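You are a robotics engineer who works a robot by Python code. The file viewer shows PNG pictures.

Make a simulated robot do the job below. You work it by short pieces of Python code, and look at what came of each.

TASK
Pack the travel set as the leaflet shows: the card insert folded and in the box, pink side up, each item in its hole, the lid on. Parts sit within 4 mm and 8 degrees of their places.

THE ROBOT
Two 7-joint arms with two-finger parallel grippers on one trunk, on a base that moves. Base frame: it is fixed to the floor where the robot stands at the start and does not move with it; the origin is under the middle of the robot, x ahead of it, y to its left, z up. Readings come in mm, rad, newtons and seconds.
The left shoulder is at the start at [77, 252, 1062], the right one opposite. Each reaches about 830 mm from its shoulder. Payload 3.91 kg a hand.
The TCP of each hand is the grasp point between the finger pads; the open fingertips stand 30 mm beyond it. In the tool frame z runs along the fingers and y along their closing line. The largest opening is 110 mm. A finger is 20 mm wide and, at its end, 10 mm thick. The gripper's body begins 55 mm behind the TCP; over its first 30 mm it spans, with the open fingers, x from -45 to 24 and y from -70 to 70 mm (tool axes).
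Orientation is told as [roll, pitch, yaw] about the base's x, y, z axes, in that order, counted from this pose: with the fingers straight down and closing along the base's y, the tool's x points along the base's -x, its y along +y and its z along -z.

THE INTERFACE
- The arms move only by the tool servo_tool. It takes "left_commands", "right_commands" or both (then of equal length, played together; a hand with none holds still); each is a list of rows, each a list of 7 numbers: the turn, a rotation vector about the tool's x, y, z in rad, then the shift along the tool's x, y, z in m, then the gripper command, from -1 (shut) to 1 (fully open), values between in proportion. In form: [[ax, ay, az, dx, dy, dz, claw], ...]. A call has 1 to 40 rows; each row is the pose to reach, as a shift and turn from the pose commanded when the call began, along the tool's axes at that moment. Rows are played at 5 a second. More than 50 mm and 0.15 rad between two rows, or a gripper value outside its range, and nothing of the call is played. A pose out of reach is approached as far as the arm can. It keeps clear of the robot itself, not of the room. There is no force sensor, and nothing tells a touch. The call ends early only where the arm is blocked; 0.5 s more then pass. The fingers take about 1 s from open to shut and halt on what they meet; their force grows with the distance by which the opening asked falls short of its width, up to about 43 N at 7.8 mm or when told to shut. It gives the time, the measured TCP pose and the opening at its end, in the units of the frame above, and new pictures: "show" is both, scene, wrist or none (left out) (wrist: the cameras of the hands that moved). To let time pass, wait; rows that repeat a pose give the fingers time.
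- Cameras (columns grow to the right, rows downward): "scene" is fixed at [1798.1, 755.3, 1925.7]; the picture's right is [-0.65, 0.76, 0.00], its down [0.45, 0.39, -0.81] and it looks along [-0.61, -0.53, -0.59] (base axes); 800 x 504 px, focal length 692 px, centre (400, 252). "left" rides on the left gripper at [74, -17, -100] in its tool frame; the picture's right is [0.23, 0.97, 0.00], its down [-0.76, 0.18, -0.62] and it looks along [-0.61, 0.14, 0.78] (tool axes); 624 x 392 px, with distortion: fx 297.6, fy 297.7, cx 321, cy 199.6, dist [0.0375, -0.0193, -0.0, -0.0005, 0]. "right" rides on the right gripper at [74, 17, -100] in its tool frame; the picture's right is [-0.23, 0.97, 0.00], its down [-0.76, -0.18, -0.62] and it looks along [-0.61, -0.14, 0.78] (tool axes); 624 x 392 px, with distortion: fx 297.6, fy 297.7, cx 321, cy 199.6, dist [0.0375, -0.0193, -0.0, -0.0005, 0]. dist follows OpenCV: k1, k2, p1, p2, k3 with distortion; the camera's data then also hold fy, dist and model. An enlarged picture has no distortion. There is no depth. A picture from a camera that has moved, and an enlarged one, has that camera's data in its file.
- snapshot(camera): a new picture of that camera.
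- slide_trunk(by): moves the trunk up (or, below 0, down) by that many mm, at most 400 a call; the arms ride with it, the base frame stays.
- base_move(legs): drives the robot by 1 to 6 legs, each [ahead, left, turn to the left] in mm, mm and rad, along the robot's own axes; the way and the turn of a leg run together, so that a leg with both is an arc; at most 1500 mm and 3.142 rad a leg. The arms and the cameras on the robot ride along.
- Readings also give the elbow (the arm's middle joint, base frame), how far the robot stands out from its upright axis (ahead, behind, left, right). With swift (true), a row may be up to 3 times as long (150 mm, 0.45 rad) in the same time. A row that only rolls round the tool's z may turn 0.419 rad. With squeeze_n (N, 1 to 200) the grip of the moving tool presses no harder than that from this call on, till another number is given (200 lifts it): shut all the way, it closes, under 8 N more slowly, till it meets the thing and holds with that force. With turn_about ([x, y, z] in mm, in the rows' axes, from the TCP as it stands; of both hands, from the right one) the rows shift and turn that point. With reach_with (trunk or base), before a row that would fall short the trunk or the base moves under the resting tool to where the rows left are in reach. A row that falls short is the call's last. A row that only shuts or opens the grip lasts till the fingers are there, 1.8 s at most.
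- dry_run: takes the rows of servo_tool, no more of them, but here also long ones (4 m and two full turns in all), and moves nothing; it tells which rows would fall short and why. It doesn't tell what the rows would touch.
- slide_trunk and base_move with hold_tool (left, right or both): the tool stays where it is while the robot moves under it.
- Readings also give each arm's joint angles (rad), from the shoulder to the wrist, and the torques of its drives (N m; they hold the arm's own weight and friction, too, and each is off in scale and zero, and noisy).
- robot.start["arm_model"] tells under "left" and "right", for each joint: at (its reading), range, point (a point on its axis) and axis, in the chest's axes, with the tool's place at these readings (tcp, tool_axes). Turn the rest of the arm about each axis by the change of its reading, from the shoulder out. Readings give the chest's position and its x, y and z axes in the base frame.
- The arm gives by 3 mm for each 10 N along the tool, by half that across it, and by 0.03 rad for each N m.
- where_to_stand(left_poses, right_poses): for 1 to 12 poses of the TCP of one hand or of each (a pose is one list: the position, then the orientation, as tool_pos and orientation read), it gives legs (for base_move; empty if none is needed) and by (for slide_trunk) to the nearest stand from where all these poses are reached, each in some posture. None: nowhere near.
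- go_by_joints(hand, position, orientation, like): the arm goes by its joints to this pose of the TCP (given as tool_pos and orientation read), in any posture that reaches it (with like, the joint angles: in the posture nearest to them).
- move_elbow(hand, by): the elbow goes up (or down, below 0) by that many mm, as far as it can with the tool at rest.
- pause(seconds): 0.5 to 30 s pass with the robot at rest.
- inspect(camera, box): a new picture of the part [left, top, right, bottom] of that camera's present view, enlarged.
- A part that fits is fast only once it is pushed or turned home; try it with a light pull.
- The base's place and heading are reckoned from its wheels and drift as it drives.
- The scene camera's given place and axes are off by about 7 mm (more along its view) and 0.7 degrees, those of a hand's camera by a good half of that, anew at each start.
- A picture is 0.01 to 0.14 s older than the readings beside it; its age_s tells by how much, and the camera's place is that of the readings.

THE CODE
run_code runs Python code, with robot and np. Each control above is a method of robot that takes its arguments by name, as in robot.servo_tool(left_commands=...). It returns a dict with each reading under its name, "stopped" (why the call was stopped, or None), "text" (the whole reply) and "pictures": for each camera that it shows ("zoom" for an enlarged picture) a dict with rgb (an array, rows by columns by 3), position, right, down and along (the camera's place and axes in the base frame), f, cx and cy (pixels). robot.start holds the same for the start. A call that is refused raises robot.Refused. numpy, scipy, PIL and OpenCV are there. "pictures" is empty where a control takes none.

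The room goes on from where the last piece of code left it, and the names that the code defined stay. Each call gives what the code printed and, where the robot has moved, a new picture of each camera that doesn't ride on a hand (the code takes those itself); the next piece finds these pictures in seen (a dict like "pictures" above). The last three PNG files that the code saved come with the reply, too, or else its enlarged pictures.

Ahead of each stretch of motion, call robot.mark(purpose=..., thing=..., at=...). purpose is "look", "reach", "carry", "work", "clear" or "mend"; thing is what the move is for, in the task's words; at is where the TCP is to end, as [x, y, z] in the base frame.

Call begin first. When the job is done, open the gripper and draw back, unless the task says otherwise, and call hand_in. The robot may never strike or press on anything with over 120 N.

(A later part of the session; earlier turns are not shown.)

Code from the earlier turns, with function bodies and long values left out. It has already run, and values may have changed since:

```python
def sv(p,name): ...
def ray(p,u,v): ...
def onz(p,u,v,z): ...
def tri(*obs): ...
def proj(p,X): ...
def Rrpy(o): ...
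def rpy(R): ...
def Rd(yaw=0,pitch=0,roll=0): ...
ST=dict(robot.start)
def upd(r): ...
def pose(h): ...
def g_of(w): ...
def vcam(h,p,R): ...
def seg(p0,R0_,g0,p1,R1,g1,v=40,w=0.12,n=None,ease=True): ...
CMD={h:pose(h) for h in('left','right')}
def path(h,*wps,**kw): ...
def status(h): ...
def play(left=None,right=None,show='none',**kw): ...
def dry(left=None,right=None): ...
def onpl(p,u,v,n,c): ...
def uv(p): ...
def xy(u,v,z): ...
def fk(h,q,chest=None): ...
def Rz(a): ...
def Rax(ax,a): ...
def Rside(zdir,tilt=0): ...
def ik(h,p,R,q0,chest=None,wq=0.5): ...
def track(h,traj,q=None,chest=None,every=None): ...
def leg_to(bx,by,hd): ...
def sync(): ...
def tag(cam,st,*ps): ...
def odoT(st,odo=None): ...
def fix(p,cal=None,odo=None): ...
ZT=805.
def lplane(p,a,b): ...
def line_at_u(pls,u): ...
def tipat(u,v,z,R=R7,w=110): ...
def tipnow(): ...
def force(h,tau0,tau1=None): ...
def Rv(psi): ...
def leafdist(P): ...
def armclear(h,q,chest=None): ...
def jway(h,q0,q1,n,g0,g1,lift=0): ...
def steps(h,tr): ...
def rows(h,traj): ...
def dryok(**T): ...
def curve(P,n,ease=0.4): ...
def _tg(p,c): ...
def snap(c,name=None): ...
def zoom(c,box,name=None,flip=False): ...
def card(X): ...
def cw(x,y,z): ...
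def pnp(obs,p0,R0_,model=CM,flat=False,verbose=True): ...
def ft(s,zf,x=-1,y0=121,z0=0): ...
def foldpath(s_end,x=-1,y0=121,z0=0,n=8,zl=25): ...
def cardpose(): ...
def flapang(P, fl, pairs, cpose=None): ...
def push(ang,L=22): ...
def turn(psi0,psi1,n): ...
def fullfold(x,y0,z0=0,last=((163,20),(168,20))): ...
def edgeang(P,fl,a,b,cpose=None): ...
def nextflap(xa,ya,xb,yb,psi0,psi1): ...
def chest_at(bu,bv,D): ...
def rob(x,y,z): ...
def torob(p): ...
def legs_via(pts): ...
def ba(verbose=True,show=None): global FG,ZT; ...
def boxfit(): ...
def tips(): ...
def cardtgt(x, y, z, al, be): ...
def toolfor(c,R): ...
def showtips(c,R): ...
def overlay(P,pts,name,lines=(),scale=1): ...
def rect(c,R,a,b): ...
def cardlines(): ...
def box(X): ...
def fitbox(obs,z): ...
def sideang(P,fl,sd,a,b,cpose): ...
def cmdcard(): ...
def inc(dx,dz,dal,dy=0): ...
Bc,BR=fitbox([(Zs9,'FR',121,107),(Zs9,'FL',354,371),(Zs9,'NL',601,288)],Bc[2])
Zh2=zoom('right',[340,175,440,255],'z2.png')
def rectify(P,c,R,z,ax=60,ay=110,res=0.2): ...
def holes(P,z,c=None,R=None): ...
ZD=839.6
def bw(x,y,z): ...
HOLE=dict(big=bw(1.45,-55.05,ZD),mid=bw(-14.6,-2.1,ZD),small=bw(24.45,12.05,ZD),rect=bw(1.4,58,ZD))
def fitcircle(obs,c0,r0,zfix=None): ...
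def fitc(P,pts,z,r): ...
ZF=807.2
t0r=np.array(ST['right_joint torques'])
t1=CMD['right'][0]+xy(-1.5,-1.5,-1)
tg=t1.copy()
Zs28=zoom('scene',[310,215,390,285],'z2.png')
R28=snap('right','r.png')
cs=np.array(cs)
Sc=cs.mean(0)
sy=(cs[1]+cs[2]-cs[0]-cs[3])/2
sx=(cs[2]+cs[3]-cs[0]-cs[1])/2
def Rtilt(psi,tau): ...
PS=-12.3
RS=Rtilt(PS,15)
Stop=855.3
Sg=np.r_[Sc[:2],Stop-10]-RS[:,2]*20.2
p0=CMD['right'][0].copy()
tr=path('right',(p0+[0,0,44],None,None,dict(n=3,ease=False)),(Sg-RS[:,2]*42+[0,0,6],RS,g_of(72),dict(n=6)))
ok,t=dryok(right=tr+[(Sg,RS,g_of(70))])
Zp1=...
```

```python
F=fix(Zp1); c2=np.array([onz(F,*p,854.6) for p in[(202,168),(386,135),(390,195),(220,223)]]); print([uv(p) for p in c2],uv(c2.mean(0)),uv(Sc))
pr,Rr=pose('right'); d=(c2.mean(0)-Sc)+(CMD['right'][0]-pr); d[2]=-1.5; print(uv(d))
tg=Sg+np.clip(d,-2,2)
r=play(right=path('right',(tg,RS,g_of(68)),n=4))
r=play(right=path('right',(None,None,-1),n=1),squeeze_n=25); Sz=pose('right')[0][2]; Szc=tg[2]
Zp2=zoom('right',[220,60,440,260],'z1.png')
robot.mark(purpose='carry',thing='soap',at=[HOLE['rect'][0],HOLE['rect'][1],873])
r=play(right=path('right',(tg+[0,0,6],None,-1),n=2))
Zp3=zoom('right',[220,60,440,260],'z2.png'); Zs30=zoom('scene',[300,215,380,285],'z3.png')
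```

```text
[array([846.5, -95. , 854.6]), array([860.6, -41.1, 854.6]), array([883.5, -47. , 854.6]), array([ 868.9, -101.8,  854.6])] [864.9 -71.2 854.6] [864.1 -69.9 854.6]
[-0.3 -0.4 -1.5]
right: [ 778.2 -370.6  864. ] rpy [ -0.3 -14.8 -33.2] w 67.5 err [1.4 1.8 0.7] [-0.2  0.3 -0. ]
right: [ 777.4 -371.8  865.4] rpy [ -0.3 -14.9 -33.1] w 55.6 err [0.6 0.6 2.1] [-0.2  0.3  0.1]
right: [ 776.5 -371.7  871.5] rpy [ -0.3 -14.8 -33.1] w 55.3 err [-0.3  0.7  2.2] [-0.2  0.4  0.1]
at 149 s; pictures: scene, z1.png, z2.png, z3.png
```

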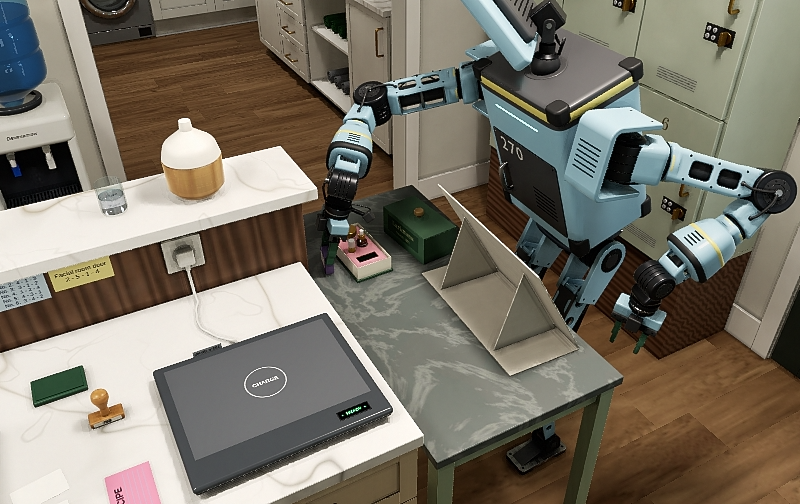

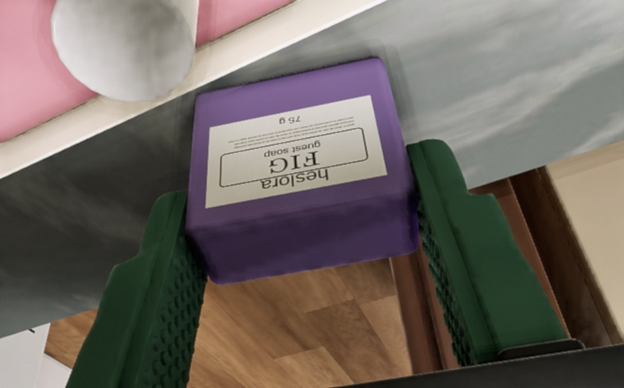

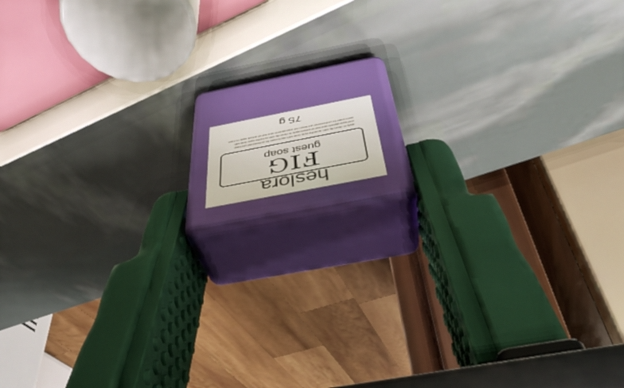

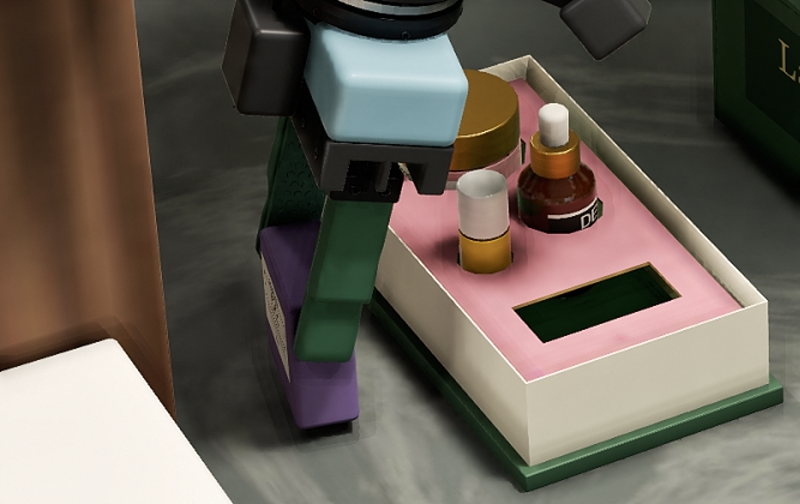

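```python
F=fix(Zs30); sl=np.array([onz(F,*p,ZD) for p in[(511,308),(649,262),(683,296),(544,343)]]); print([uv(p) for p in sl],uv(sl.mean(0)),uv(HOLE['rect']))
ex=(sl[0]+sl[3]-sl[1]-sl[2])/2; ey=(sl[2]+sl[3]-sl[0]-sl[1])/2; print(np.linalg.norm(ex),np.linalg.norm(ey),np.degrees(np.arctan2(uv(ex)[1],uv(ex)[0])))
F=fix(R28); s2=np.array([onz(F,*p,ZD) for p in[(389,156),(377,36),(441,19),(440,146)]]); e2=(s2[0]+s2[3]-s2[1]-s2[2])/2; print(uv(s2.mean(0)),np.linalg.norm(e2),np.degrees(np.arctan2(uv(e2)[1],uv(e2)[0])))
pr,Rr=pose('right'); zt_=pr[2]-(Sz-854.6); F=fix(Zp3)
c3=np.array([onz(F,*p,zt_) for p in[(187,233),(418,191),(420,254),(211,285)]]); off=Rz(-21+PS).T@(c3.mean(0)-pr); print('soap from tcp',off)
PB=90.6; RB=Rtilt(PB,15)
tgt=sl.mean(0)-Rz(-21+PB)@np.array([5.3,0,0]); tgt[2]=Szc+(843.5-ZT)
n=15; p0=CMD['right'][0]; P=curve([p0,p0+xy(-4,6,55),xy(815,-30,945),tgt+xy(4,0,22),tgt],n)
ps=PS+(PB-PS)*np.clip((np.arange(n)-0.5)/12.5,0,1)
tr=[(P[i],Rtilt(ps[i],15),-1) for i in range(n)]
ok,t=dryok(right=tr); print(t,steps('right',tr),[uv(p).round().tolist() for p in P])
```

```text
[array([799.2, -31.2, 839.6]), array([741.3, -32.2, 839.6]), array([740.3,  -6.7, 839.6]), array([798.3,  -5.7, 839.6])] [769.8 -19.  839.6] [769.6 -18.5 839.6]
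57.96614047666172 25.51083500407397 0.9664992930883565
[769.4 -20.1 839.6] 57.594358480979054 0.8134969002516191
soap from tcp [  4.6   2.3 -10.8]
every row is in reach (np.float64(15.542000245481772), 0.14367550402417337) [[859.0, -70.0, 878.0], [860.0, -70.0, 889.0], [859.0, -70.0, 900.0], [858.0, -68.0, 912.0], [855.0, -64.0, 923.0], [849.0, -57.0, 932.0], [841.0, -47.0, 939.0], [830.0, -38.0, 943.0], [816.0, -30.0, 945.0], [801.0, -26.0, 944.0], [788.0, -25.0, 941.0], [777.0, -24.0, 934.0], [772.0, -24.0, 926.0], [770.0, -24.0, 916.0], [770.0, -24.0, 908.0]]
at 149 s; pictures: scene
```

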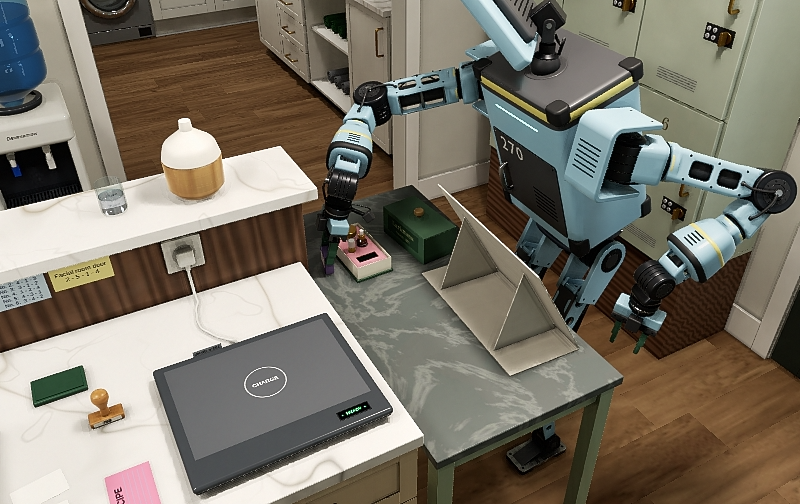

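```python
PB=90.9; ps=PS+(PB-PS)*np.clip((np.arange(n)-0.5)/12.5,0,1); tr=[(P[i],Rtilt(ps[i],15),-1) for i in range(n)]
r=play(right=tr); Zp4=zoom('right',[220,60,440,260],'z1.png'); Zs31=zoom('scene',[340,225,404,275],'z2.png')
```

```text
right: [ 710.5 -299.6  908.2] rpy [  0.1 -15.1  70.1] w 55.3 err [ 0.5 -1.1  0.4] [0.2 0.1 0.2]
at 152 s; pictures: scene, z1.png, z2.png
```

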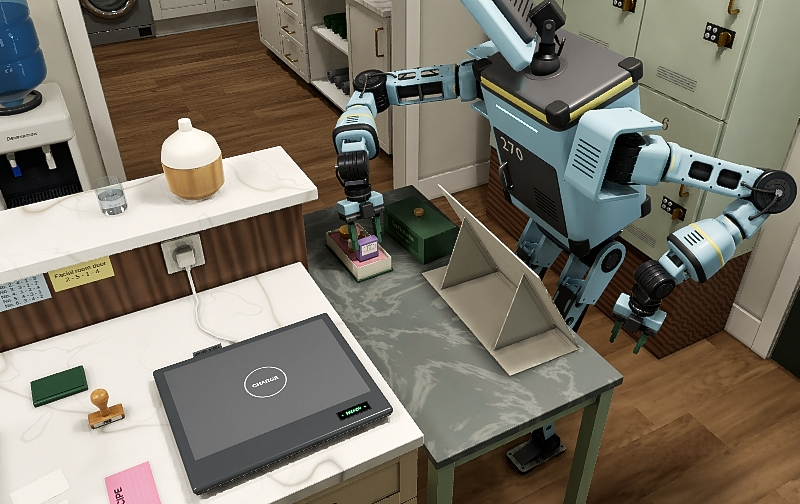

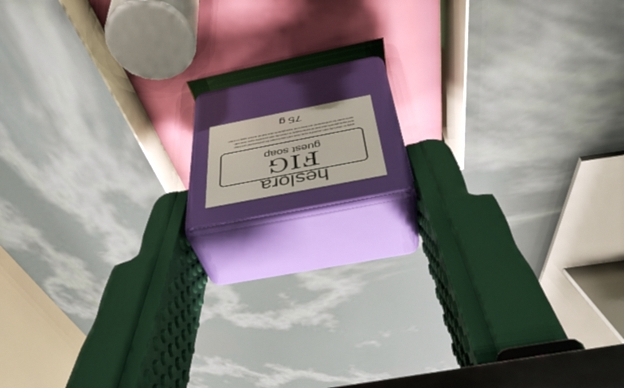

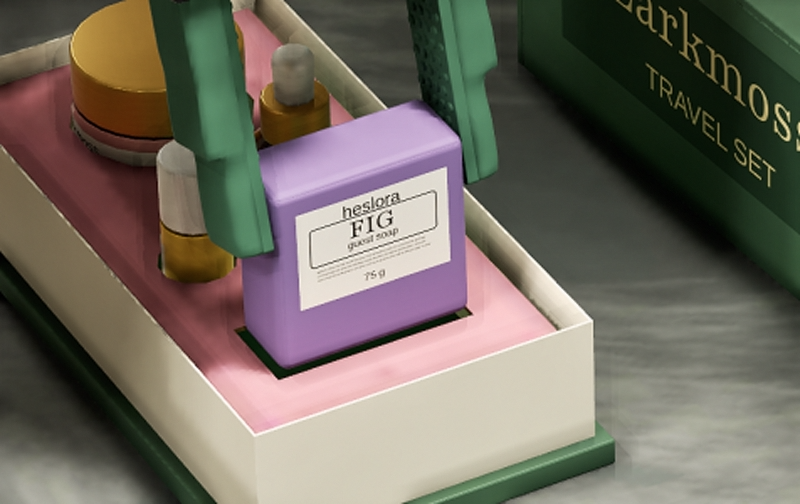

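```python
Fa,Fs=fix(Zp4),fix(Zs31)
A=np.array([uv(onz(Fa,*p,ZD)) for p in[(187,82),(383,38)]]); B=np.array([uv(onz(Fs,*p,ZD)) for p in[(235,330),(279,379),(473,313)]])
print('slot',A[:,:2].tolist(),B[:,:2].round(1).tolist())
for zb in(842,843.5,845):
    a=np.array([uv(onz(Fa,*p,zb)) for p in[(195,95),(384,55)]]); b=np.array([uv(onz(Fs,*p,zb)) for p in[(246,328),(283,371),(468,306)]])
    print(zb,'hand',(a-A)[:,:2].round(1).tolist(),'scene',(b-B)[:,:2].round(1).tolist())
```

```text
slot [[798.4954599452825, -35.51817835338271], [740.9837081403236, -36.19773943405965]] [[798.6, -31.1], [798.2, -5.9], [740.3, -7.1]]
842 hand [[-1.4, 3.2], [0.4, 3.8]] scene [[-1.5, 3.6], [-1.1, 0.3], [1.2, -0.5]]
843.5 hand [[-1.9, 2.2], [0.5, 2.8]] scene [[-0.7, 5.5], [-0.2, 2.2], [2.1, 1.4]]
845 hand [[-2.3, 1.1], [0.7, 1.7]] scene [[0.2, 7.4], [0.6, 4.0], [3.1, 3.2]]
at 152 s; pictures: none, as the robot has not moved
```

```python
t0r=np.array(ST['right_joint torques'])
t1=CMD['right'][0]+xy(0,-1.9,-0.5); tg=t1.copy(); tg[2]=871.6
r=play(right=path('right',(t1,None,-1,dict(n=2)),(tg,None,-1,dict(n=6)))); print(force('right',t0r))
Zp5=zoom('right',[220,60,440,260],'z1.png'); Zs32=zoom('scene',[322,218,406,286],'z2.png')
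```

```text
right: [ 710.9 -301.5  873.4] rpy [  0.1 -15.1  70. ] w 55.3 err [ 1.6 -1.2  1.8] [0.1 0.  0.1]
[0.  1.  2.6]
at 154 s; pictures: scene, z1.png, z2.png
```

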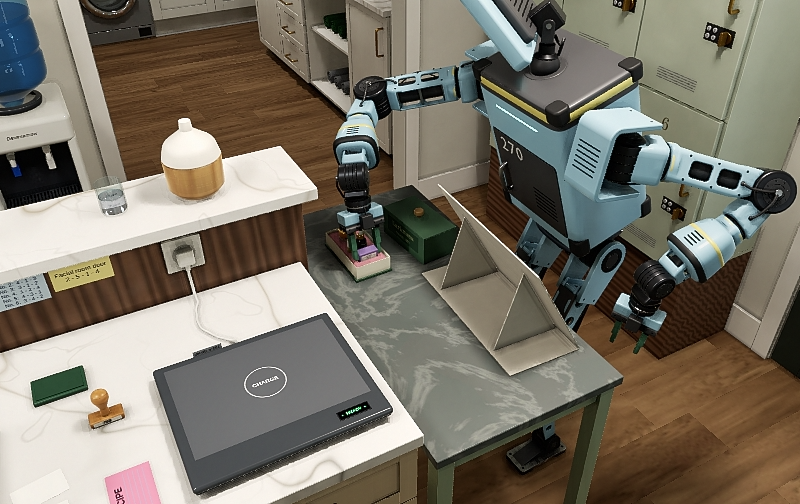

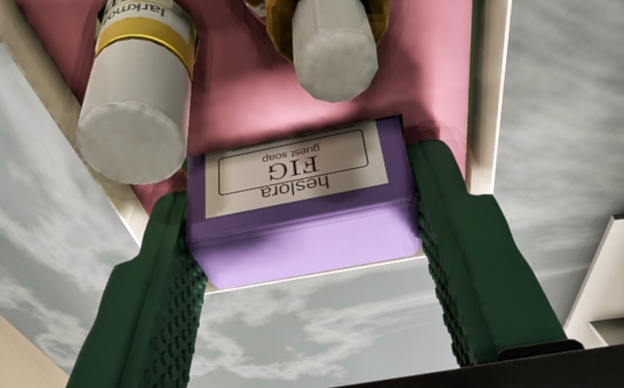

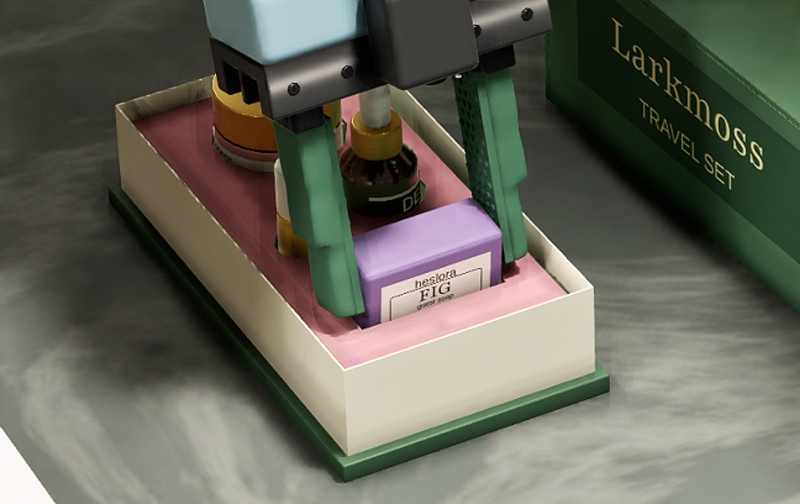

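```python
p0,R0c=CMD['right'][0].copy(),CMD['right'][1].copy()
robot.mark(purpose='clear',thing='soap',at=(p0+[0,0,40]).tolist())
r=play(right=path('right',(None,None,g_of(62)),n=1))
robot.mark(purpose='reach',thing='lid',at=xy(584,-62,915).tolist())
tr=path('right',(p0+[0,0,36],None,None),n=2,ease=False)
n=12; P=curve([tr[-1][0],p0+xy(-10,-15,80),xy(735,-80,975)],n,ease=0.2)
tr+=[(P[i],Rtilt(PB+(2-PB)*(i+1)/n,15*(1-(i+1)/n)),g_of(62 if i<4 else 70)) for i in range(n)]
ok,t=dryok(right=tr); print(t,steps('right',tr))
if ok:
    r=play(right=tr); R29=snap('right','r.png'); Zh3=zoom('right',[200,15,480,205],'z1.png'); Zs33=zoom('scene',[322,218,406,286],'z2.png')
```

```text
right: [ 710.5 -301.5  872.5] rpy [ -0.2 -15.1  69.8] w 62.3 err [ 1.2 -1.2  0.9] [ 0.1 -0.2 -0.2]
every row is in reach (np.float64(18.0), 0.13112490974617896)
right: [ 657.4 -338.7  976.2] rpy [  0.1   0.  -19.1] w 70.3 err [-0.1 -0.6  1.2] [ 0.1 -0.  -0.1]
at 158 s; pictures: scene, r.png, z1.png, z2.png
```

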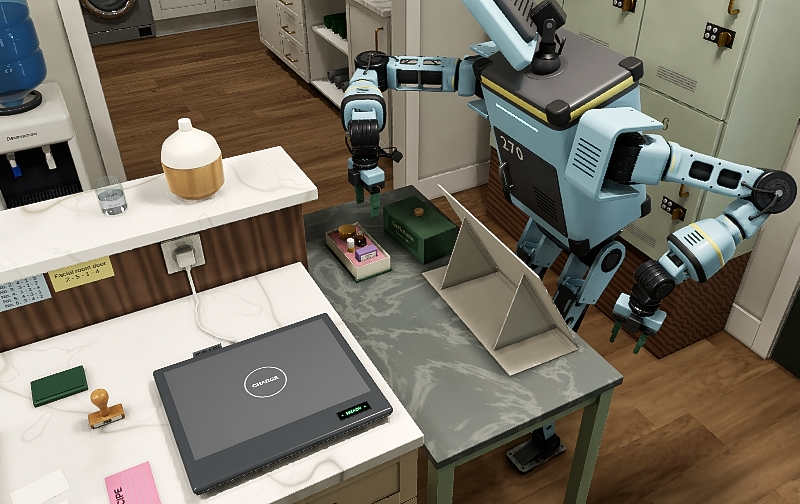

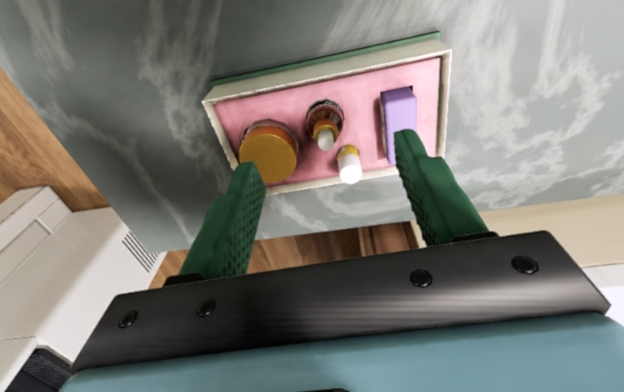

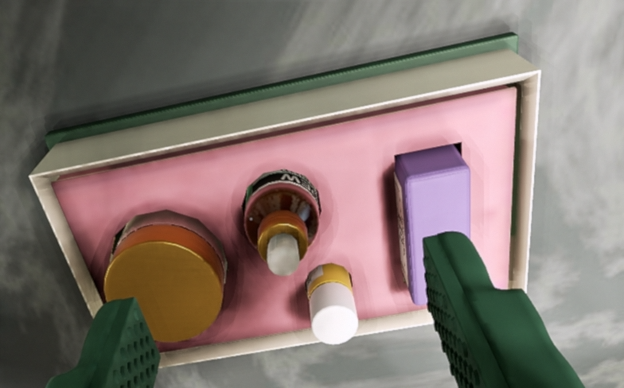

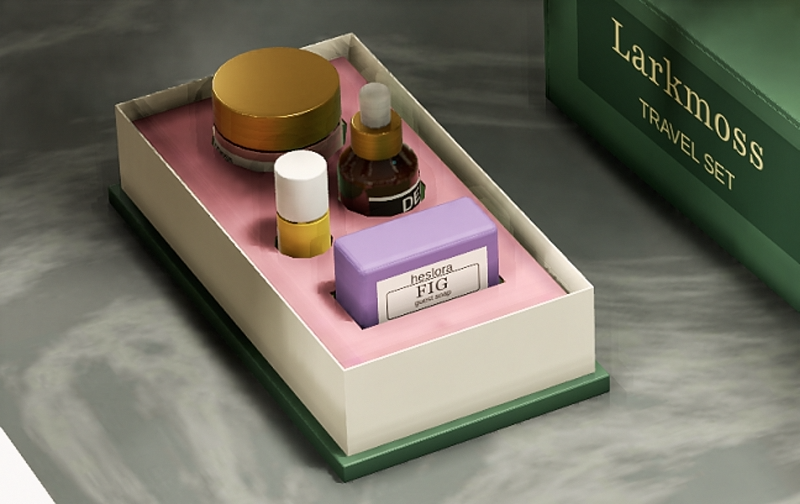

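```python
Bc,BR=fitbox([(Zs33,'FR',115,105),(Zs33,'FL',345,369),(Zs33,'NL',594,287),(Zs33,'NR',352,33)],Bc[2])
_c,_R=fitbox([(Zh3,'NR',28,176),(Zh3,'NL',541,70)],Bc[2])
Fa,Fs=fix(Zh3),fix(Zs33)
for n,a,b,m in[('jar',(164,289),(276,80),(0,-55.3)),('bottle',(284,260),(375,89),(-16,-2.2)),('tube',(335,324),(300,163),(22.4,11.6)),('soap corner',(405,179),(466,196),(-27.5,45.8)),('soap corner2',(470,167),(498,224),(-27.5,69.3))]:
    X,e=tri((Fa,*a),(Fs,*b)); print(n,box(X)[:2],'nominal',m,'top over floor',round(X[2]-ZF,1),e)
Zl4=zoom('scene',[375,185,471,270],'z1.png')
```

```text
box [770.7 -78.7 845.4] 0.51 res [[0.2, -0.4], [-0.1, -0.1], [0.1, 0.6], [-0.2, -0.0]]
box [770.3 -78.4 845.4] 0.14 res [[-0.4, -1.1], [0.4, 1.1]]
jar [  0.3 -55.5] nominal (0, -55.3) top over floor 55.4 [1.2, 1.2]
bottle [-14.5  -2.6] nominal (-16, -2.2) top over floor 77.5 [0.7, 0.7]
tube [23.6 11.4] nominal (22.4, 11.6) top over floor 66.3 [0.5, 0.5]
soap corner [-26.1  45. ] nominal (-27.5, 45.8) top over floor 54.9 [0.6, 0.6]
soap corner2 [-26.7  67.9] nominal (-27.5, 69.3) top over floor 56.5 [0.3, 0.3]
at 158 s; pictures: z1.png
```

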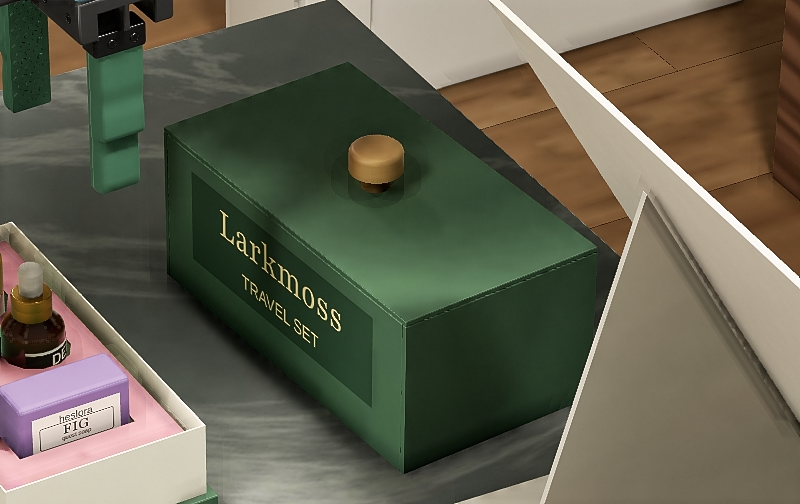

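```python
F=fix(Zl4); bFL=onz(F,403,472,ZT); bFR=onz(F,167,274,ZT); print(uv(bFL),uv(bFR))
for z in(881,883,885):
    T=[onz(F,*p,z) for p in[(348,62),(164,127),(404,322),(597,250)]]; print(z,[uv(p)[:2].round(1).tolist() for p in T],[round(float(np.linalg.norm(T[i]-T[(i+1)%4])),1) for i in range(4)])
T=[onz(F,*p,883) for p in[(348,62),(164,127),(404,322),(597,250)]]; Lc=np.mean(T,0); ly=T[2]+T[3]-T[0]-T[1]; PL=np.degrees(np.arctan2(-uv(ly)[0],uv(ly)[1])); print(uv(Lc),PL)
for px in[(376,148),(376,171),(376,186)]:
    o,d=ray(F,*px); t=((Lc-o)[:2]@d[:2])/(d[:2]@d[:2]); print(px,uv(o+d*t))
tr=path('right',(np.r_[Lc[:2],958],Rv(PL),g_of(52)),n=6)
ok,t=dryok(right=tr+[(np.r_[Lc[:2],915],Rv(PL),0),(np.r_[Lc[:2],1020],Rv(PL),0)]); print(t)
if ok:
    r=play(right=tr); R30=snap('right','r.png'); Zl5=zoom('right',[110,0,530,260],'z1.png')
```

```text
[628.5  37.2 799.1] [ 646.1 -160.1  799.1]
881 [[536.5, -173.2], [643.9, -164.2], [628.1, 34.8], [521.0, 28.1]] [107.8, 199.6, 107.2, 201.9]
883 [[538.2, -170.3], [645.4, -161.3], [629.6, 37.3], [522.7, 30.6]] [107.6, 199.3, 107.0, 201.6]
885 [[539.9, -167.4], [646.9, -158.5], [631.1, 39.8], [524.5, 33.1]] [107.4, 198.9, 106.8, 201.2]
[584.  -65.9 883. ] 4.47296523161316
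(376, 148) [583.8 -65.8 904.3]
(376, 171) [583.7 -65.8 891.6]
(376, 186) [583.6 -65.7 883.3]
every row is in reach
right: [ 519.4 -272.7  959. ] rpy [ -0.   -0.2 -16.4] w 52.5 err [-2.2 -1.9  1. ] [-0.  -0.2  0.1]
at 160 s; pictures: scene, r.png, z1.png
```

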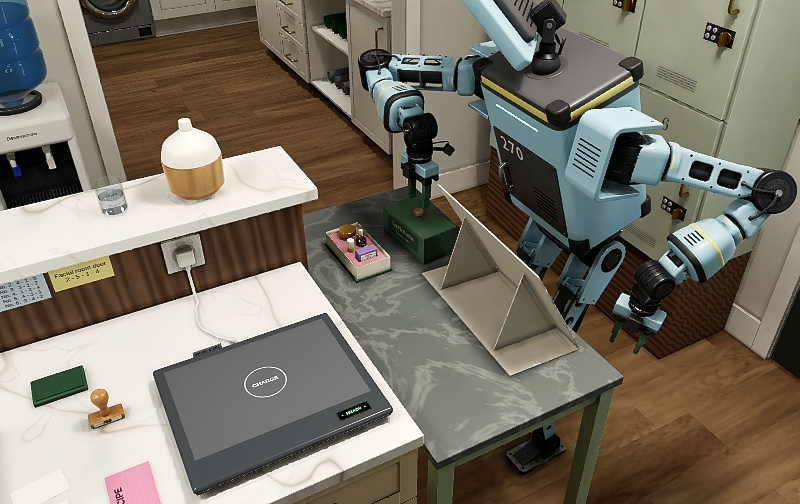

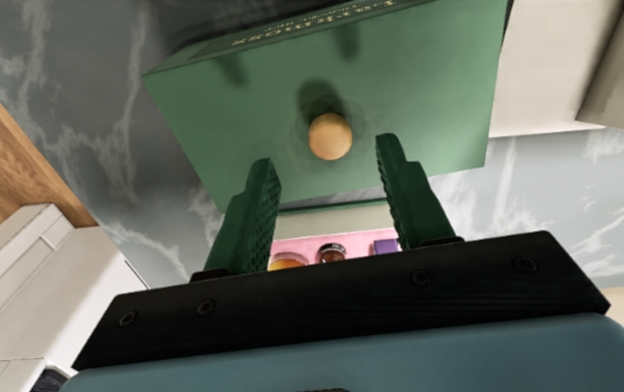

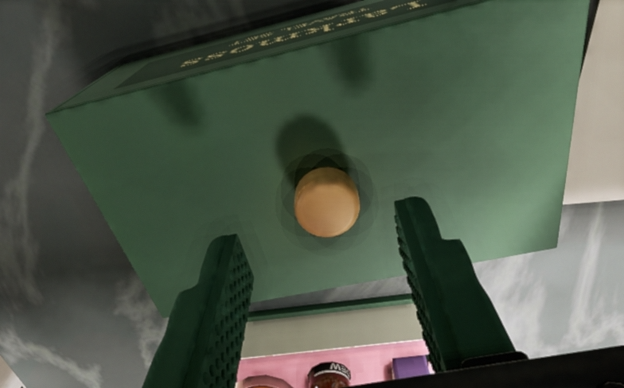

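```python
c,rr=fitcircle([(Zl5,[(294,206),(303,228),(327,238),(351,228),(360,205)])],np.r_[Lc[:2],903],12,zfix=902.5)
Fh=fix(Zl5); print([uv(onz(Fh,*p,883)) for p in[(46,114),(556,247)]])
pr,Rr=pose('right'); d=c-pr; print(uv(d))
tg=CMD['right'][0]+0.6*np.array([d[0],d[1],0]); tg[2]=913.0
robot.mark(purpose='reach',thing='lid',at=tg.tolist())
r=play(right=path('right',(tg,None,g_of(38)),n=4))
r=play(right=path('right',(None,None,-1),n=1),squeeze_n=35); Lz=pose('right')[0][2]; Lzc=tg[2]
R31=snap('right','r0.png')
robot.mark(purpose='carry',thing='lid',at=[Bc[0],Bc[1],920])
r=play(right=path('right',(tg+[0,0,8],None,-1),n=2))
R32=snap('right','r.png'); Zl6=zoom('scene',[375,185,471,270],'z3.png')
```

```text
circle [586.4 -63.5 902.5] dia 26.4 res [0.1, -0.2, 0.1, -0.0, -0.0, 0.0]
[array([ 539.8, -168. ,  883. ]), array([632. ,  41.4, 883. ])]
[  3.7   4.9 -56.5]
right: [ 525.1 -269.6  915.2] rpy [ -0.1  -0.1 -16.4] w 38.1 err [ 0.4 -0.7  2.2] [-0.1 -0.   0.1]
right: [ 525.1 -269.8  915.2] rpy [ -0.1  -0.1 -16.4] w 24.6 err [ 0.4 -0.9  2.2] [-0.1 -0.1  0.1]
right: [ 526.3 -269.5  923.8] rpy [ -0.1  -0.1 -16.4] w 24.6 err [ 1.6 -0.6  2.8] [-0.1 -0.1  0.1]
at 163 s; pictures: scene, r0.png, r.png, z3.png
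```

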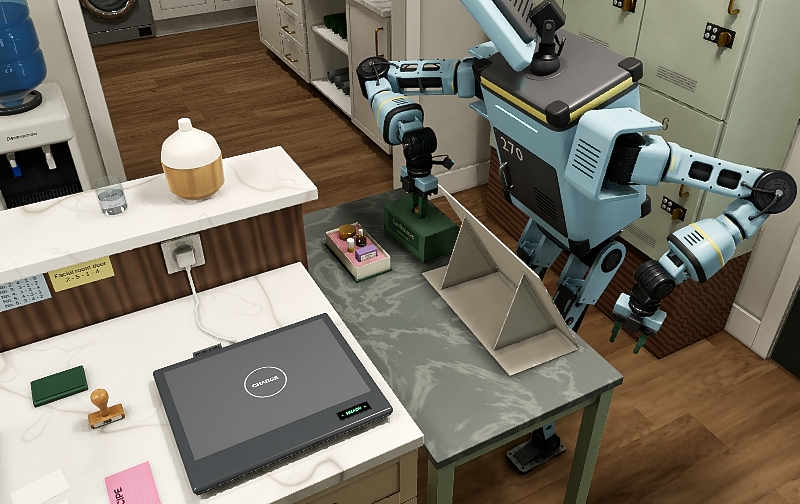

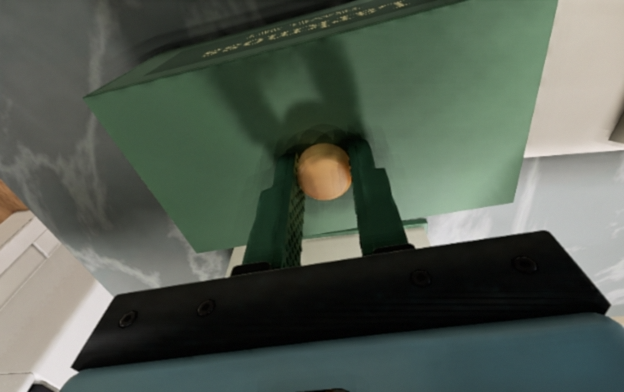

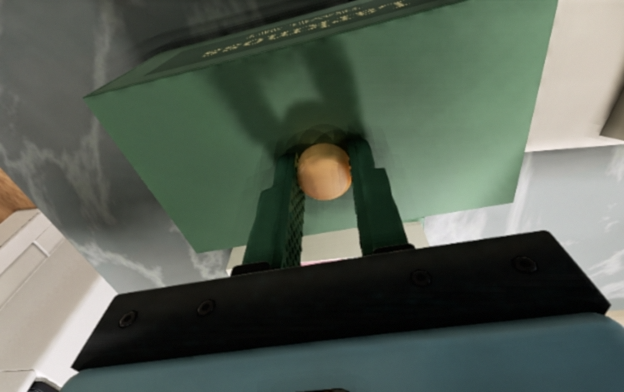

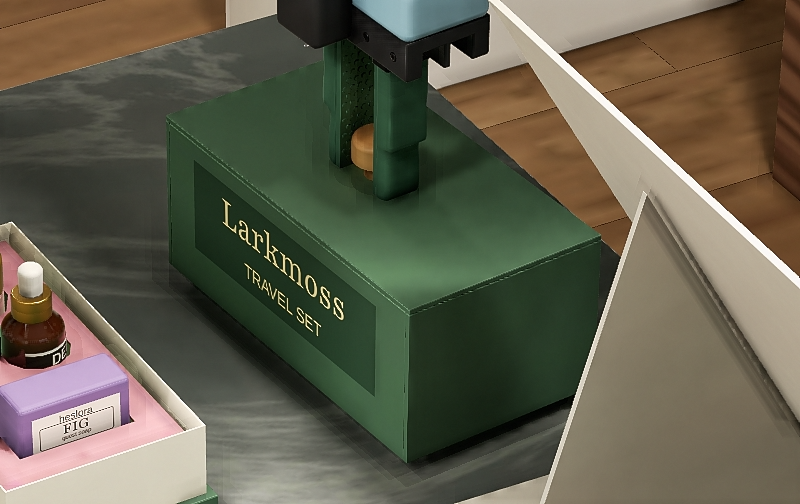

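```python
pr,Rr=pose('right'); zt_=pr[2]-(Lz-883); Fh=fix(R32)
NR,FLc,FRc=[onz(Fh,*p,zt_) for p in[(83,97),(513,203),(195,252)]]; lc=(NR+FLc)/2; Lin=Rr.T@(lc-pr); ly=FLc-FRc
print('lid centre in tool',Lin,np.linalg.norm(ly),np.linalg.norm(FRc-NR),'yaw',np.degrees(np.arctan2(-uv(ly)[0],uv(ly)[1])))
PBx=0.4; tgt=Bc.copy(); tgt[2]=Lzc+(850.5-ZT)
n=17; p0=CMD['right'][0]; P=curve([p0,p0+xy(22,-3,55),xy(680,-73,1016),tgt+xy(-6,0,48),tgt+[0,0,20],tgt],n)
tr=[(P[i],Rv(PL+(PBx-PL)*min(1,(i+1)/10)),-1) for i in range(n)]
ok,t=dryok(right=tr); print(t,[(uv(p)-[0,0,Lzc-ZT]).round().tolist() for p in P])
```

```text
lid centre in tool [ 1.6  1.8 32.2] 202.28853095450188 107.22261857360112 yaw 3.8970149464174524
every row is in reach [[589.0, -63.0, 818.0], [593.0, -64.0, 831.0], [598.0, -65.0, 845.0], [606.0, -66.0, 858.0], [616.0, -67.0, 871.0], [629.0, -68.0, 881.0], [645.0, -70.0, 890.0], [665.0, -72.0, 897.0], [687.0, -74.0, 904.0], [710.0, -75.0, 909.0], [731.0, -77.0, 912.0], [749.0, -78.0, 910.0], [762.0, -79.0, 902.0], [768.0, -79.0, 889.0], [770.0, -79.0, 874.0], [771.0, -79.0, 861.0], [771.0, -79.0, 850.0]]
at 163 s; pictures: scene
```

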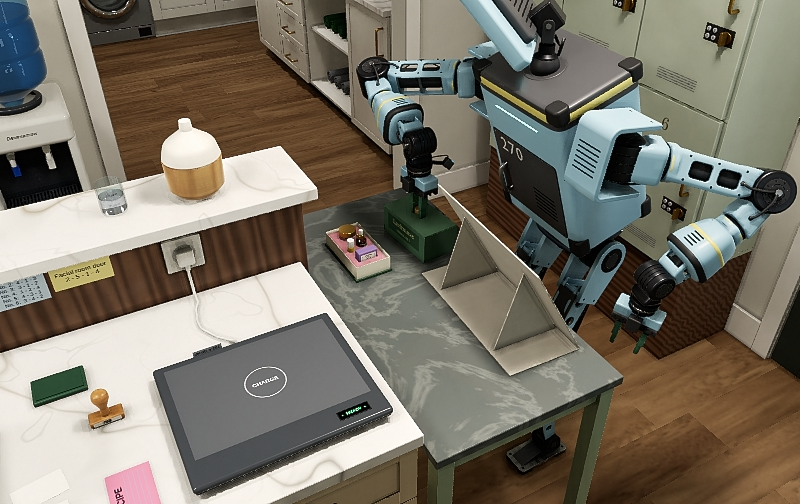

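```python
r=play(right=tr); R33=snap('right','r.png'); Zl7=zoom('scene',[315,185,411,286],'z3.png'); Zl8=zoom('right',[70,0,330,130],'z1.png')
```

```text
right: [ 691.  -350.7  966.7] rpy [ -0.1   0.1 -20.4] w 24.6 err [-0.3 -1.   2.3] [-0.1  0.1  0.2]
at 167 s; pictures: scene, r.png, z3.png, z1.png
```

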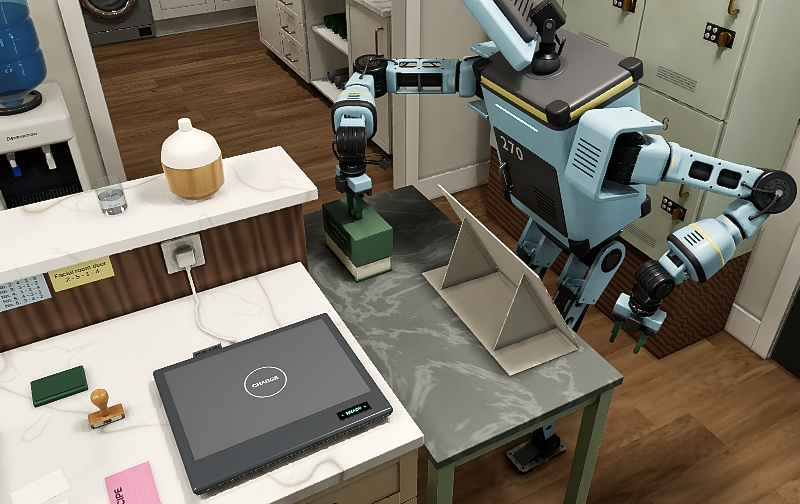

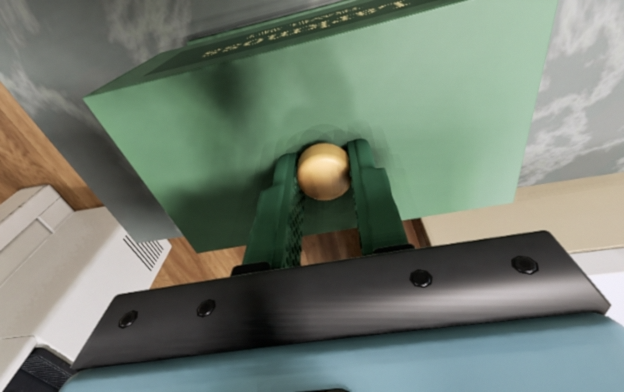

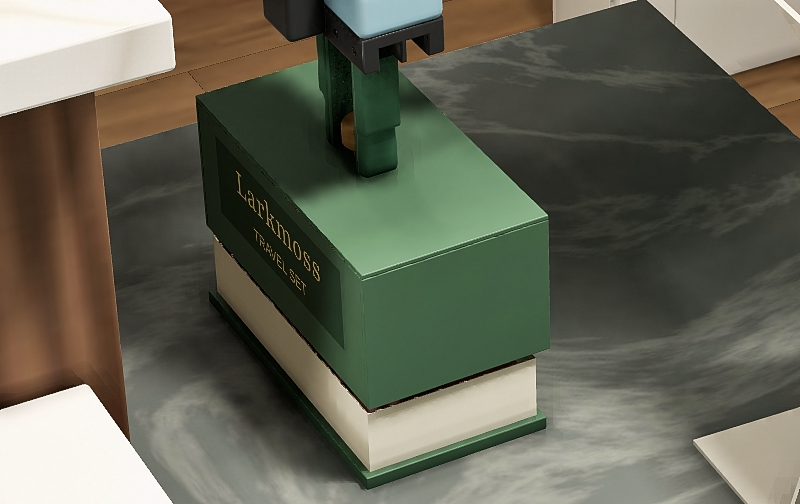

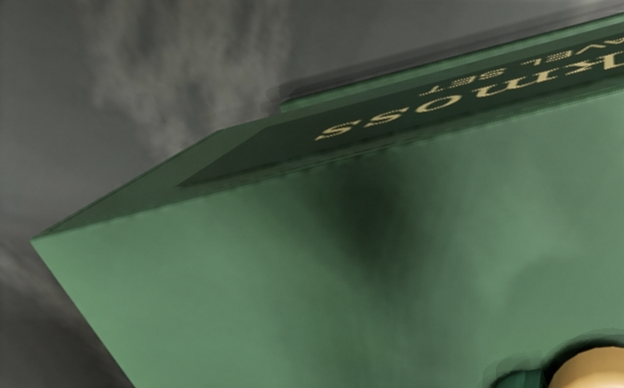

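```python
Zm1=zoom('scene',[345,250,400,284],'z1.png'); Zm2=zoom('scene',[315,222,363,252],'z2.png'); Zm3=zoom('right',[130,10,250,85],'z3.png')
```

```text
at 167 s; pictures: z1.png, z2.png, z3.png
```

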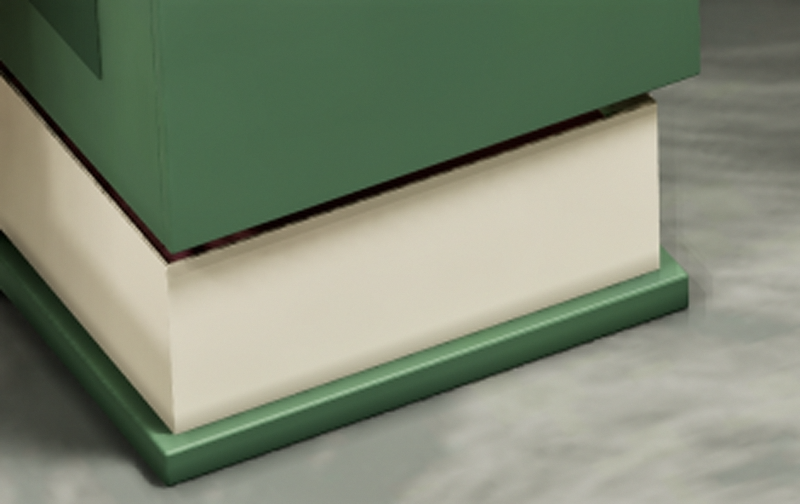

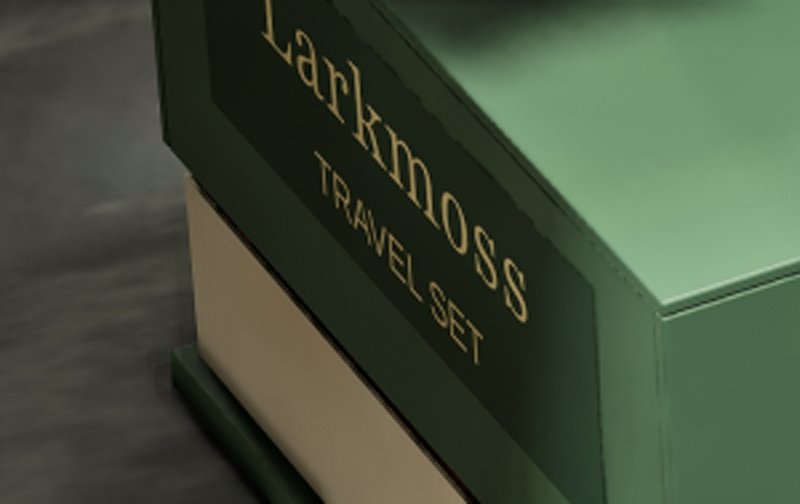

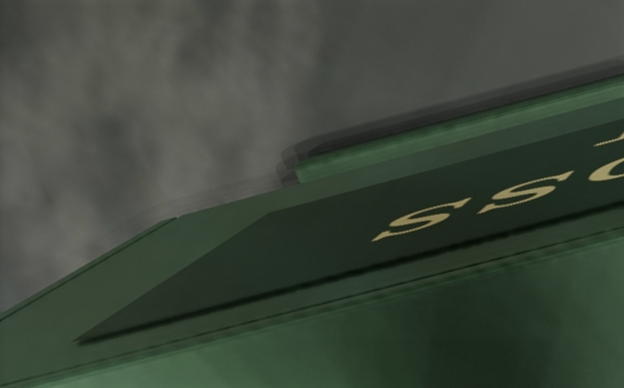

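```python
Bc,BR=fitbox([(Zm1,'FL',168,266),(Zm1,'NL',657,100),(Zm2,'FR',186,175)],Bc[2])
print('base',[box(onz(fix(P_),u,v,ZT))[:2] for P_,u,v in[(Zm1,169,485),(Zm1,689,308),(Zm2,172,385)]],'hand base NR',box(onz(fix(Zm3),296,167,ZT+5.5))[:2])
print('rim NR in the hand camera earlier',box(onz(fix(Zh3),28,176,Bc[2]))[:2],'base NR',box(onz(fix(Zh3),47,134,ZT+3))[:2])
for z in(849,850.5,852):
    L_=[box(onz(fix(P_),u,v,z))[:2] for P_,u,v in[(Zm1,173,254),(Zm1,700,73),(Zm2,163,140),(Zm3,174,217)]]
    print(z,'FL,NL,FR,NR',L_,'centre',(L_[1]+L_[2])/2,'yaw',round(np.degrees(np.arctan2(L_[2][0]-L_[0][0],L_[0][1]-L_[2][1])),2))
pr,Rr=pose('right'); print('tcp',box(pr),'lid top by hand camera',[box(onz(fix(R33),*p,pr[2]-(Lz-883)))[:2] for p in[(83,97),(513,203),(195,252)]])
print('lid top by scene',[box(onz(fix(Zl7),*p,pr[2]-(Lz-883)))[:2] for p in[(196,95),(360,276),(549,214)]])
```

```text
box [770.8 -78.7 845.4] 0.62 res [[0.5, 0.2], [-0.4, 0.1], [-0.1, -0.2]]
base [array([53.4, 98.9]), array([-53.9,  99.6]), array([  53.4, -100.7])] hand base NR [ -54.1 -101. ]
rim NR in the hand camera earlier [-50.8 -96.1] base NR [-54.4 -99.8]
849 FL,NL,FR,NR [array([49.7, 97.6]), array([-58.5,  96.5]), array([  50.5, -102.8]), array([ -56.5, -100.3])] centre [-4.  -3.1] yaw 0.22
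850.5 FL,NL,FR,NR [array([50.6, 99.5]), array([-57.5,  98.3]), array([  51.4, -100.7]), array([-56.6, -99.6])] centre [-3.1 -1.2] yaw 0.22
852 FL,NL,FR,NR [array([ 51.4, 101.3]), array([-56.4, 100.2]), array([ 52.2, -98.6]), array([-56.8, -98.8])] centre [-2.1  0.8] yaw 0.22
tcp [  0.   -1.1 121.3] lid top by hand camera [array([ -56.2, -102. ]), array([ 53.6, 100.5]), array([  51.6, -102.6])]
lid top by scene [array([  50.8, -101.8]), array([51.7, 98.5]), array([-58.4,  96.9])]
at 167 s; pictures: none, as the robot has not moved
```

```python
t0r=np.array(ST['right_joint torques'])
t1=CMD['right'][0]+xy(2.5,0,-1.5); t2=t1+[0,0,-9]
r=play(right=path('right',(t1,None,-1,dict(n=2)),(t2,None,-1,dict(n=4)))); print(force('right',t0r),ST['right_joint torques'],t0r)
R34=snap('right','r.png'); Zl9=zoom('scene',[315,195,411,290],'z3.png'); Zm4=zoom('scene',[345,250,400,284],'z1.png')
```

```text
right: [ 693.2 -351.8  954.7] rpy [ -0.1   0.2 -20.6] w 24.6 err [-0.4 -1.2  0.8] [-0.   0.3  0. ]
[-0.5 -0.2 -0.5] [18.56, 0.07, 8.66, 0.94, 0.03, 0.02, 0.0] [18.   0.8  8.6  1.2  0.1 -0.   0.1]
at 168 s; pictures: scene, r.png, z3.png, z1.png
```

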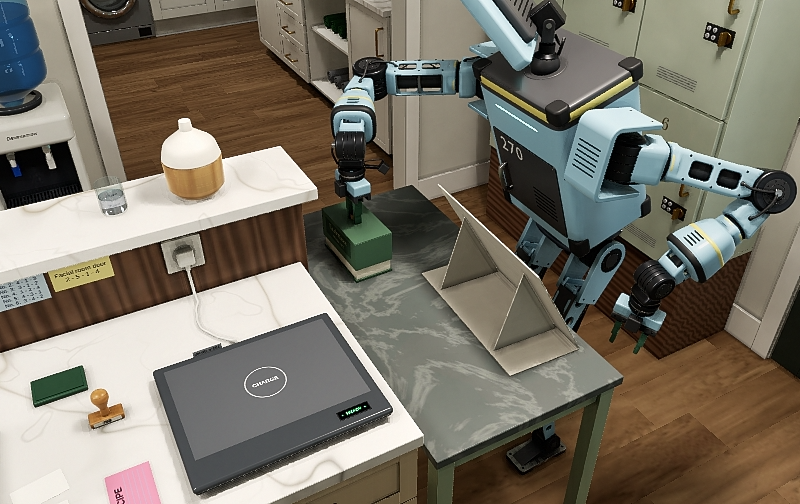

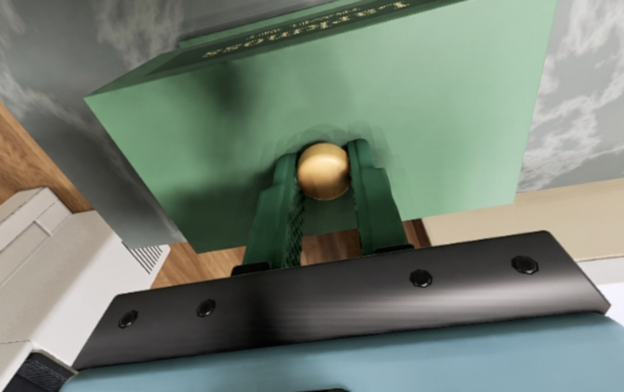

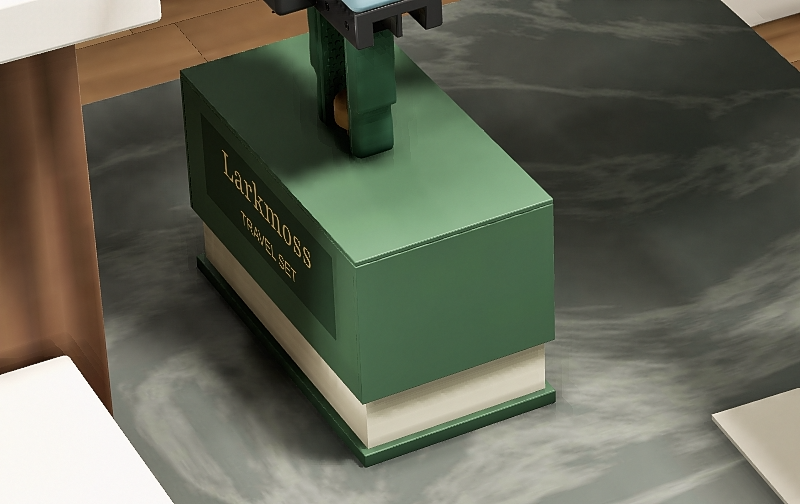

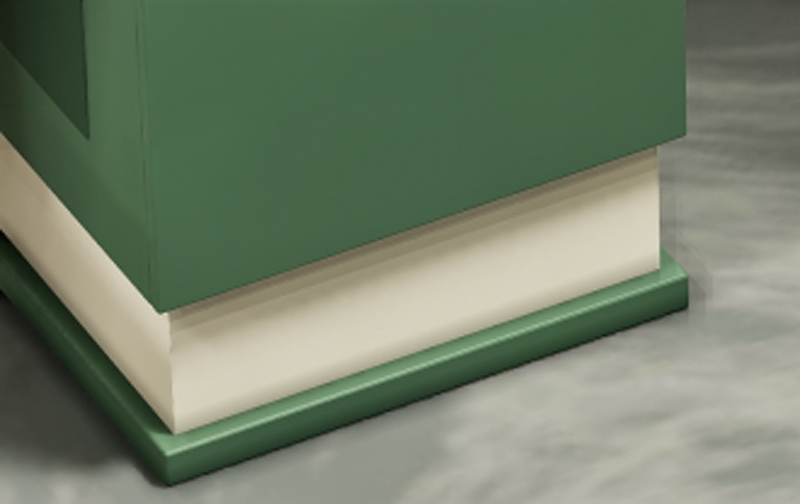

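```python
robot.mark(purpose='work',thing='lid',at=[t2[0],t2[1],919])
t3=t2.copy(); t3[2]=922; t4=t2.copy(); t4[2]=916
r=play(right=path('right',(t3,None,-1,dict(n=5,ease=False)),(t4,None,-1,dict(n=3,ease=False)))); print(force('right',t0r),ST['right_joint torques'])
R35=snap('right','r.png'); Zl10=zoom('scene',[315,195,411,290],'z3.png'); Zm5=zoom('scene',[345,250,400,284],'z1.png')
```

```text
right: [ 694.8 -351.5  923.6] rpy [ -0.1  -0.3 -20.6] w 24.6 err [ 1.2 -0.9  7.6] [-0.2 -0.3 -0. ]
[ 1.1 -1.8 11.7] [12.35, 0.57, 4.79, 2.08, 0.42, 0.17, 0.07]
at 170 s; pictures: scene, r.png, z3.png, z1.png
```

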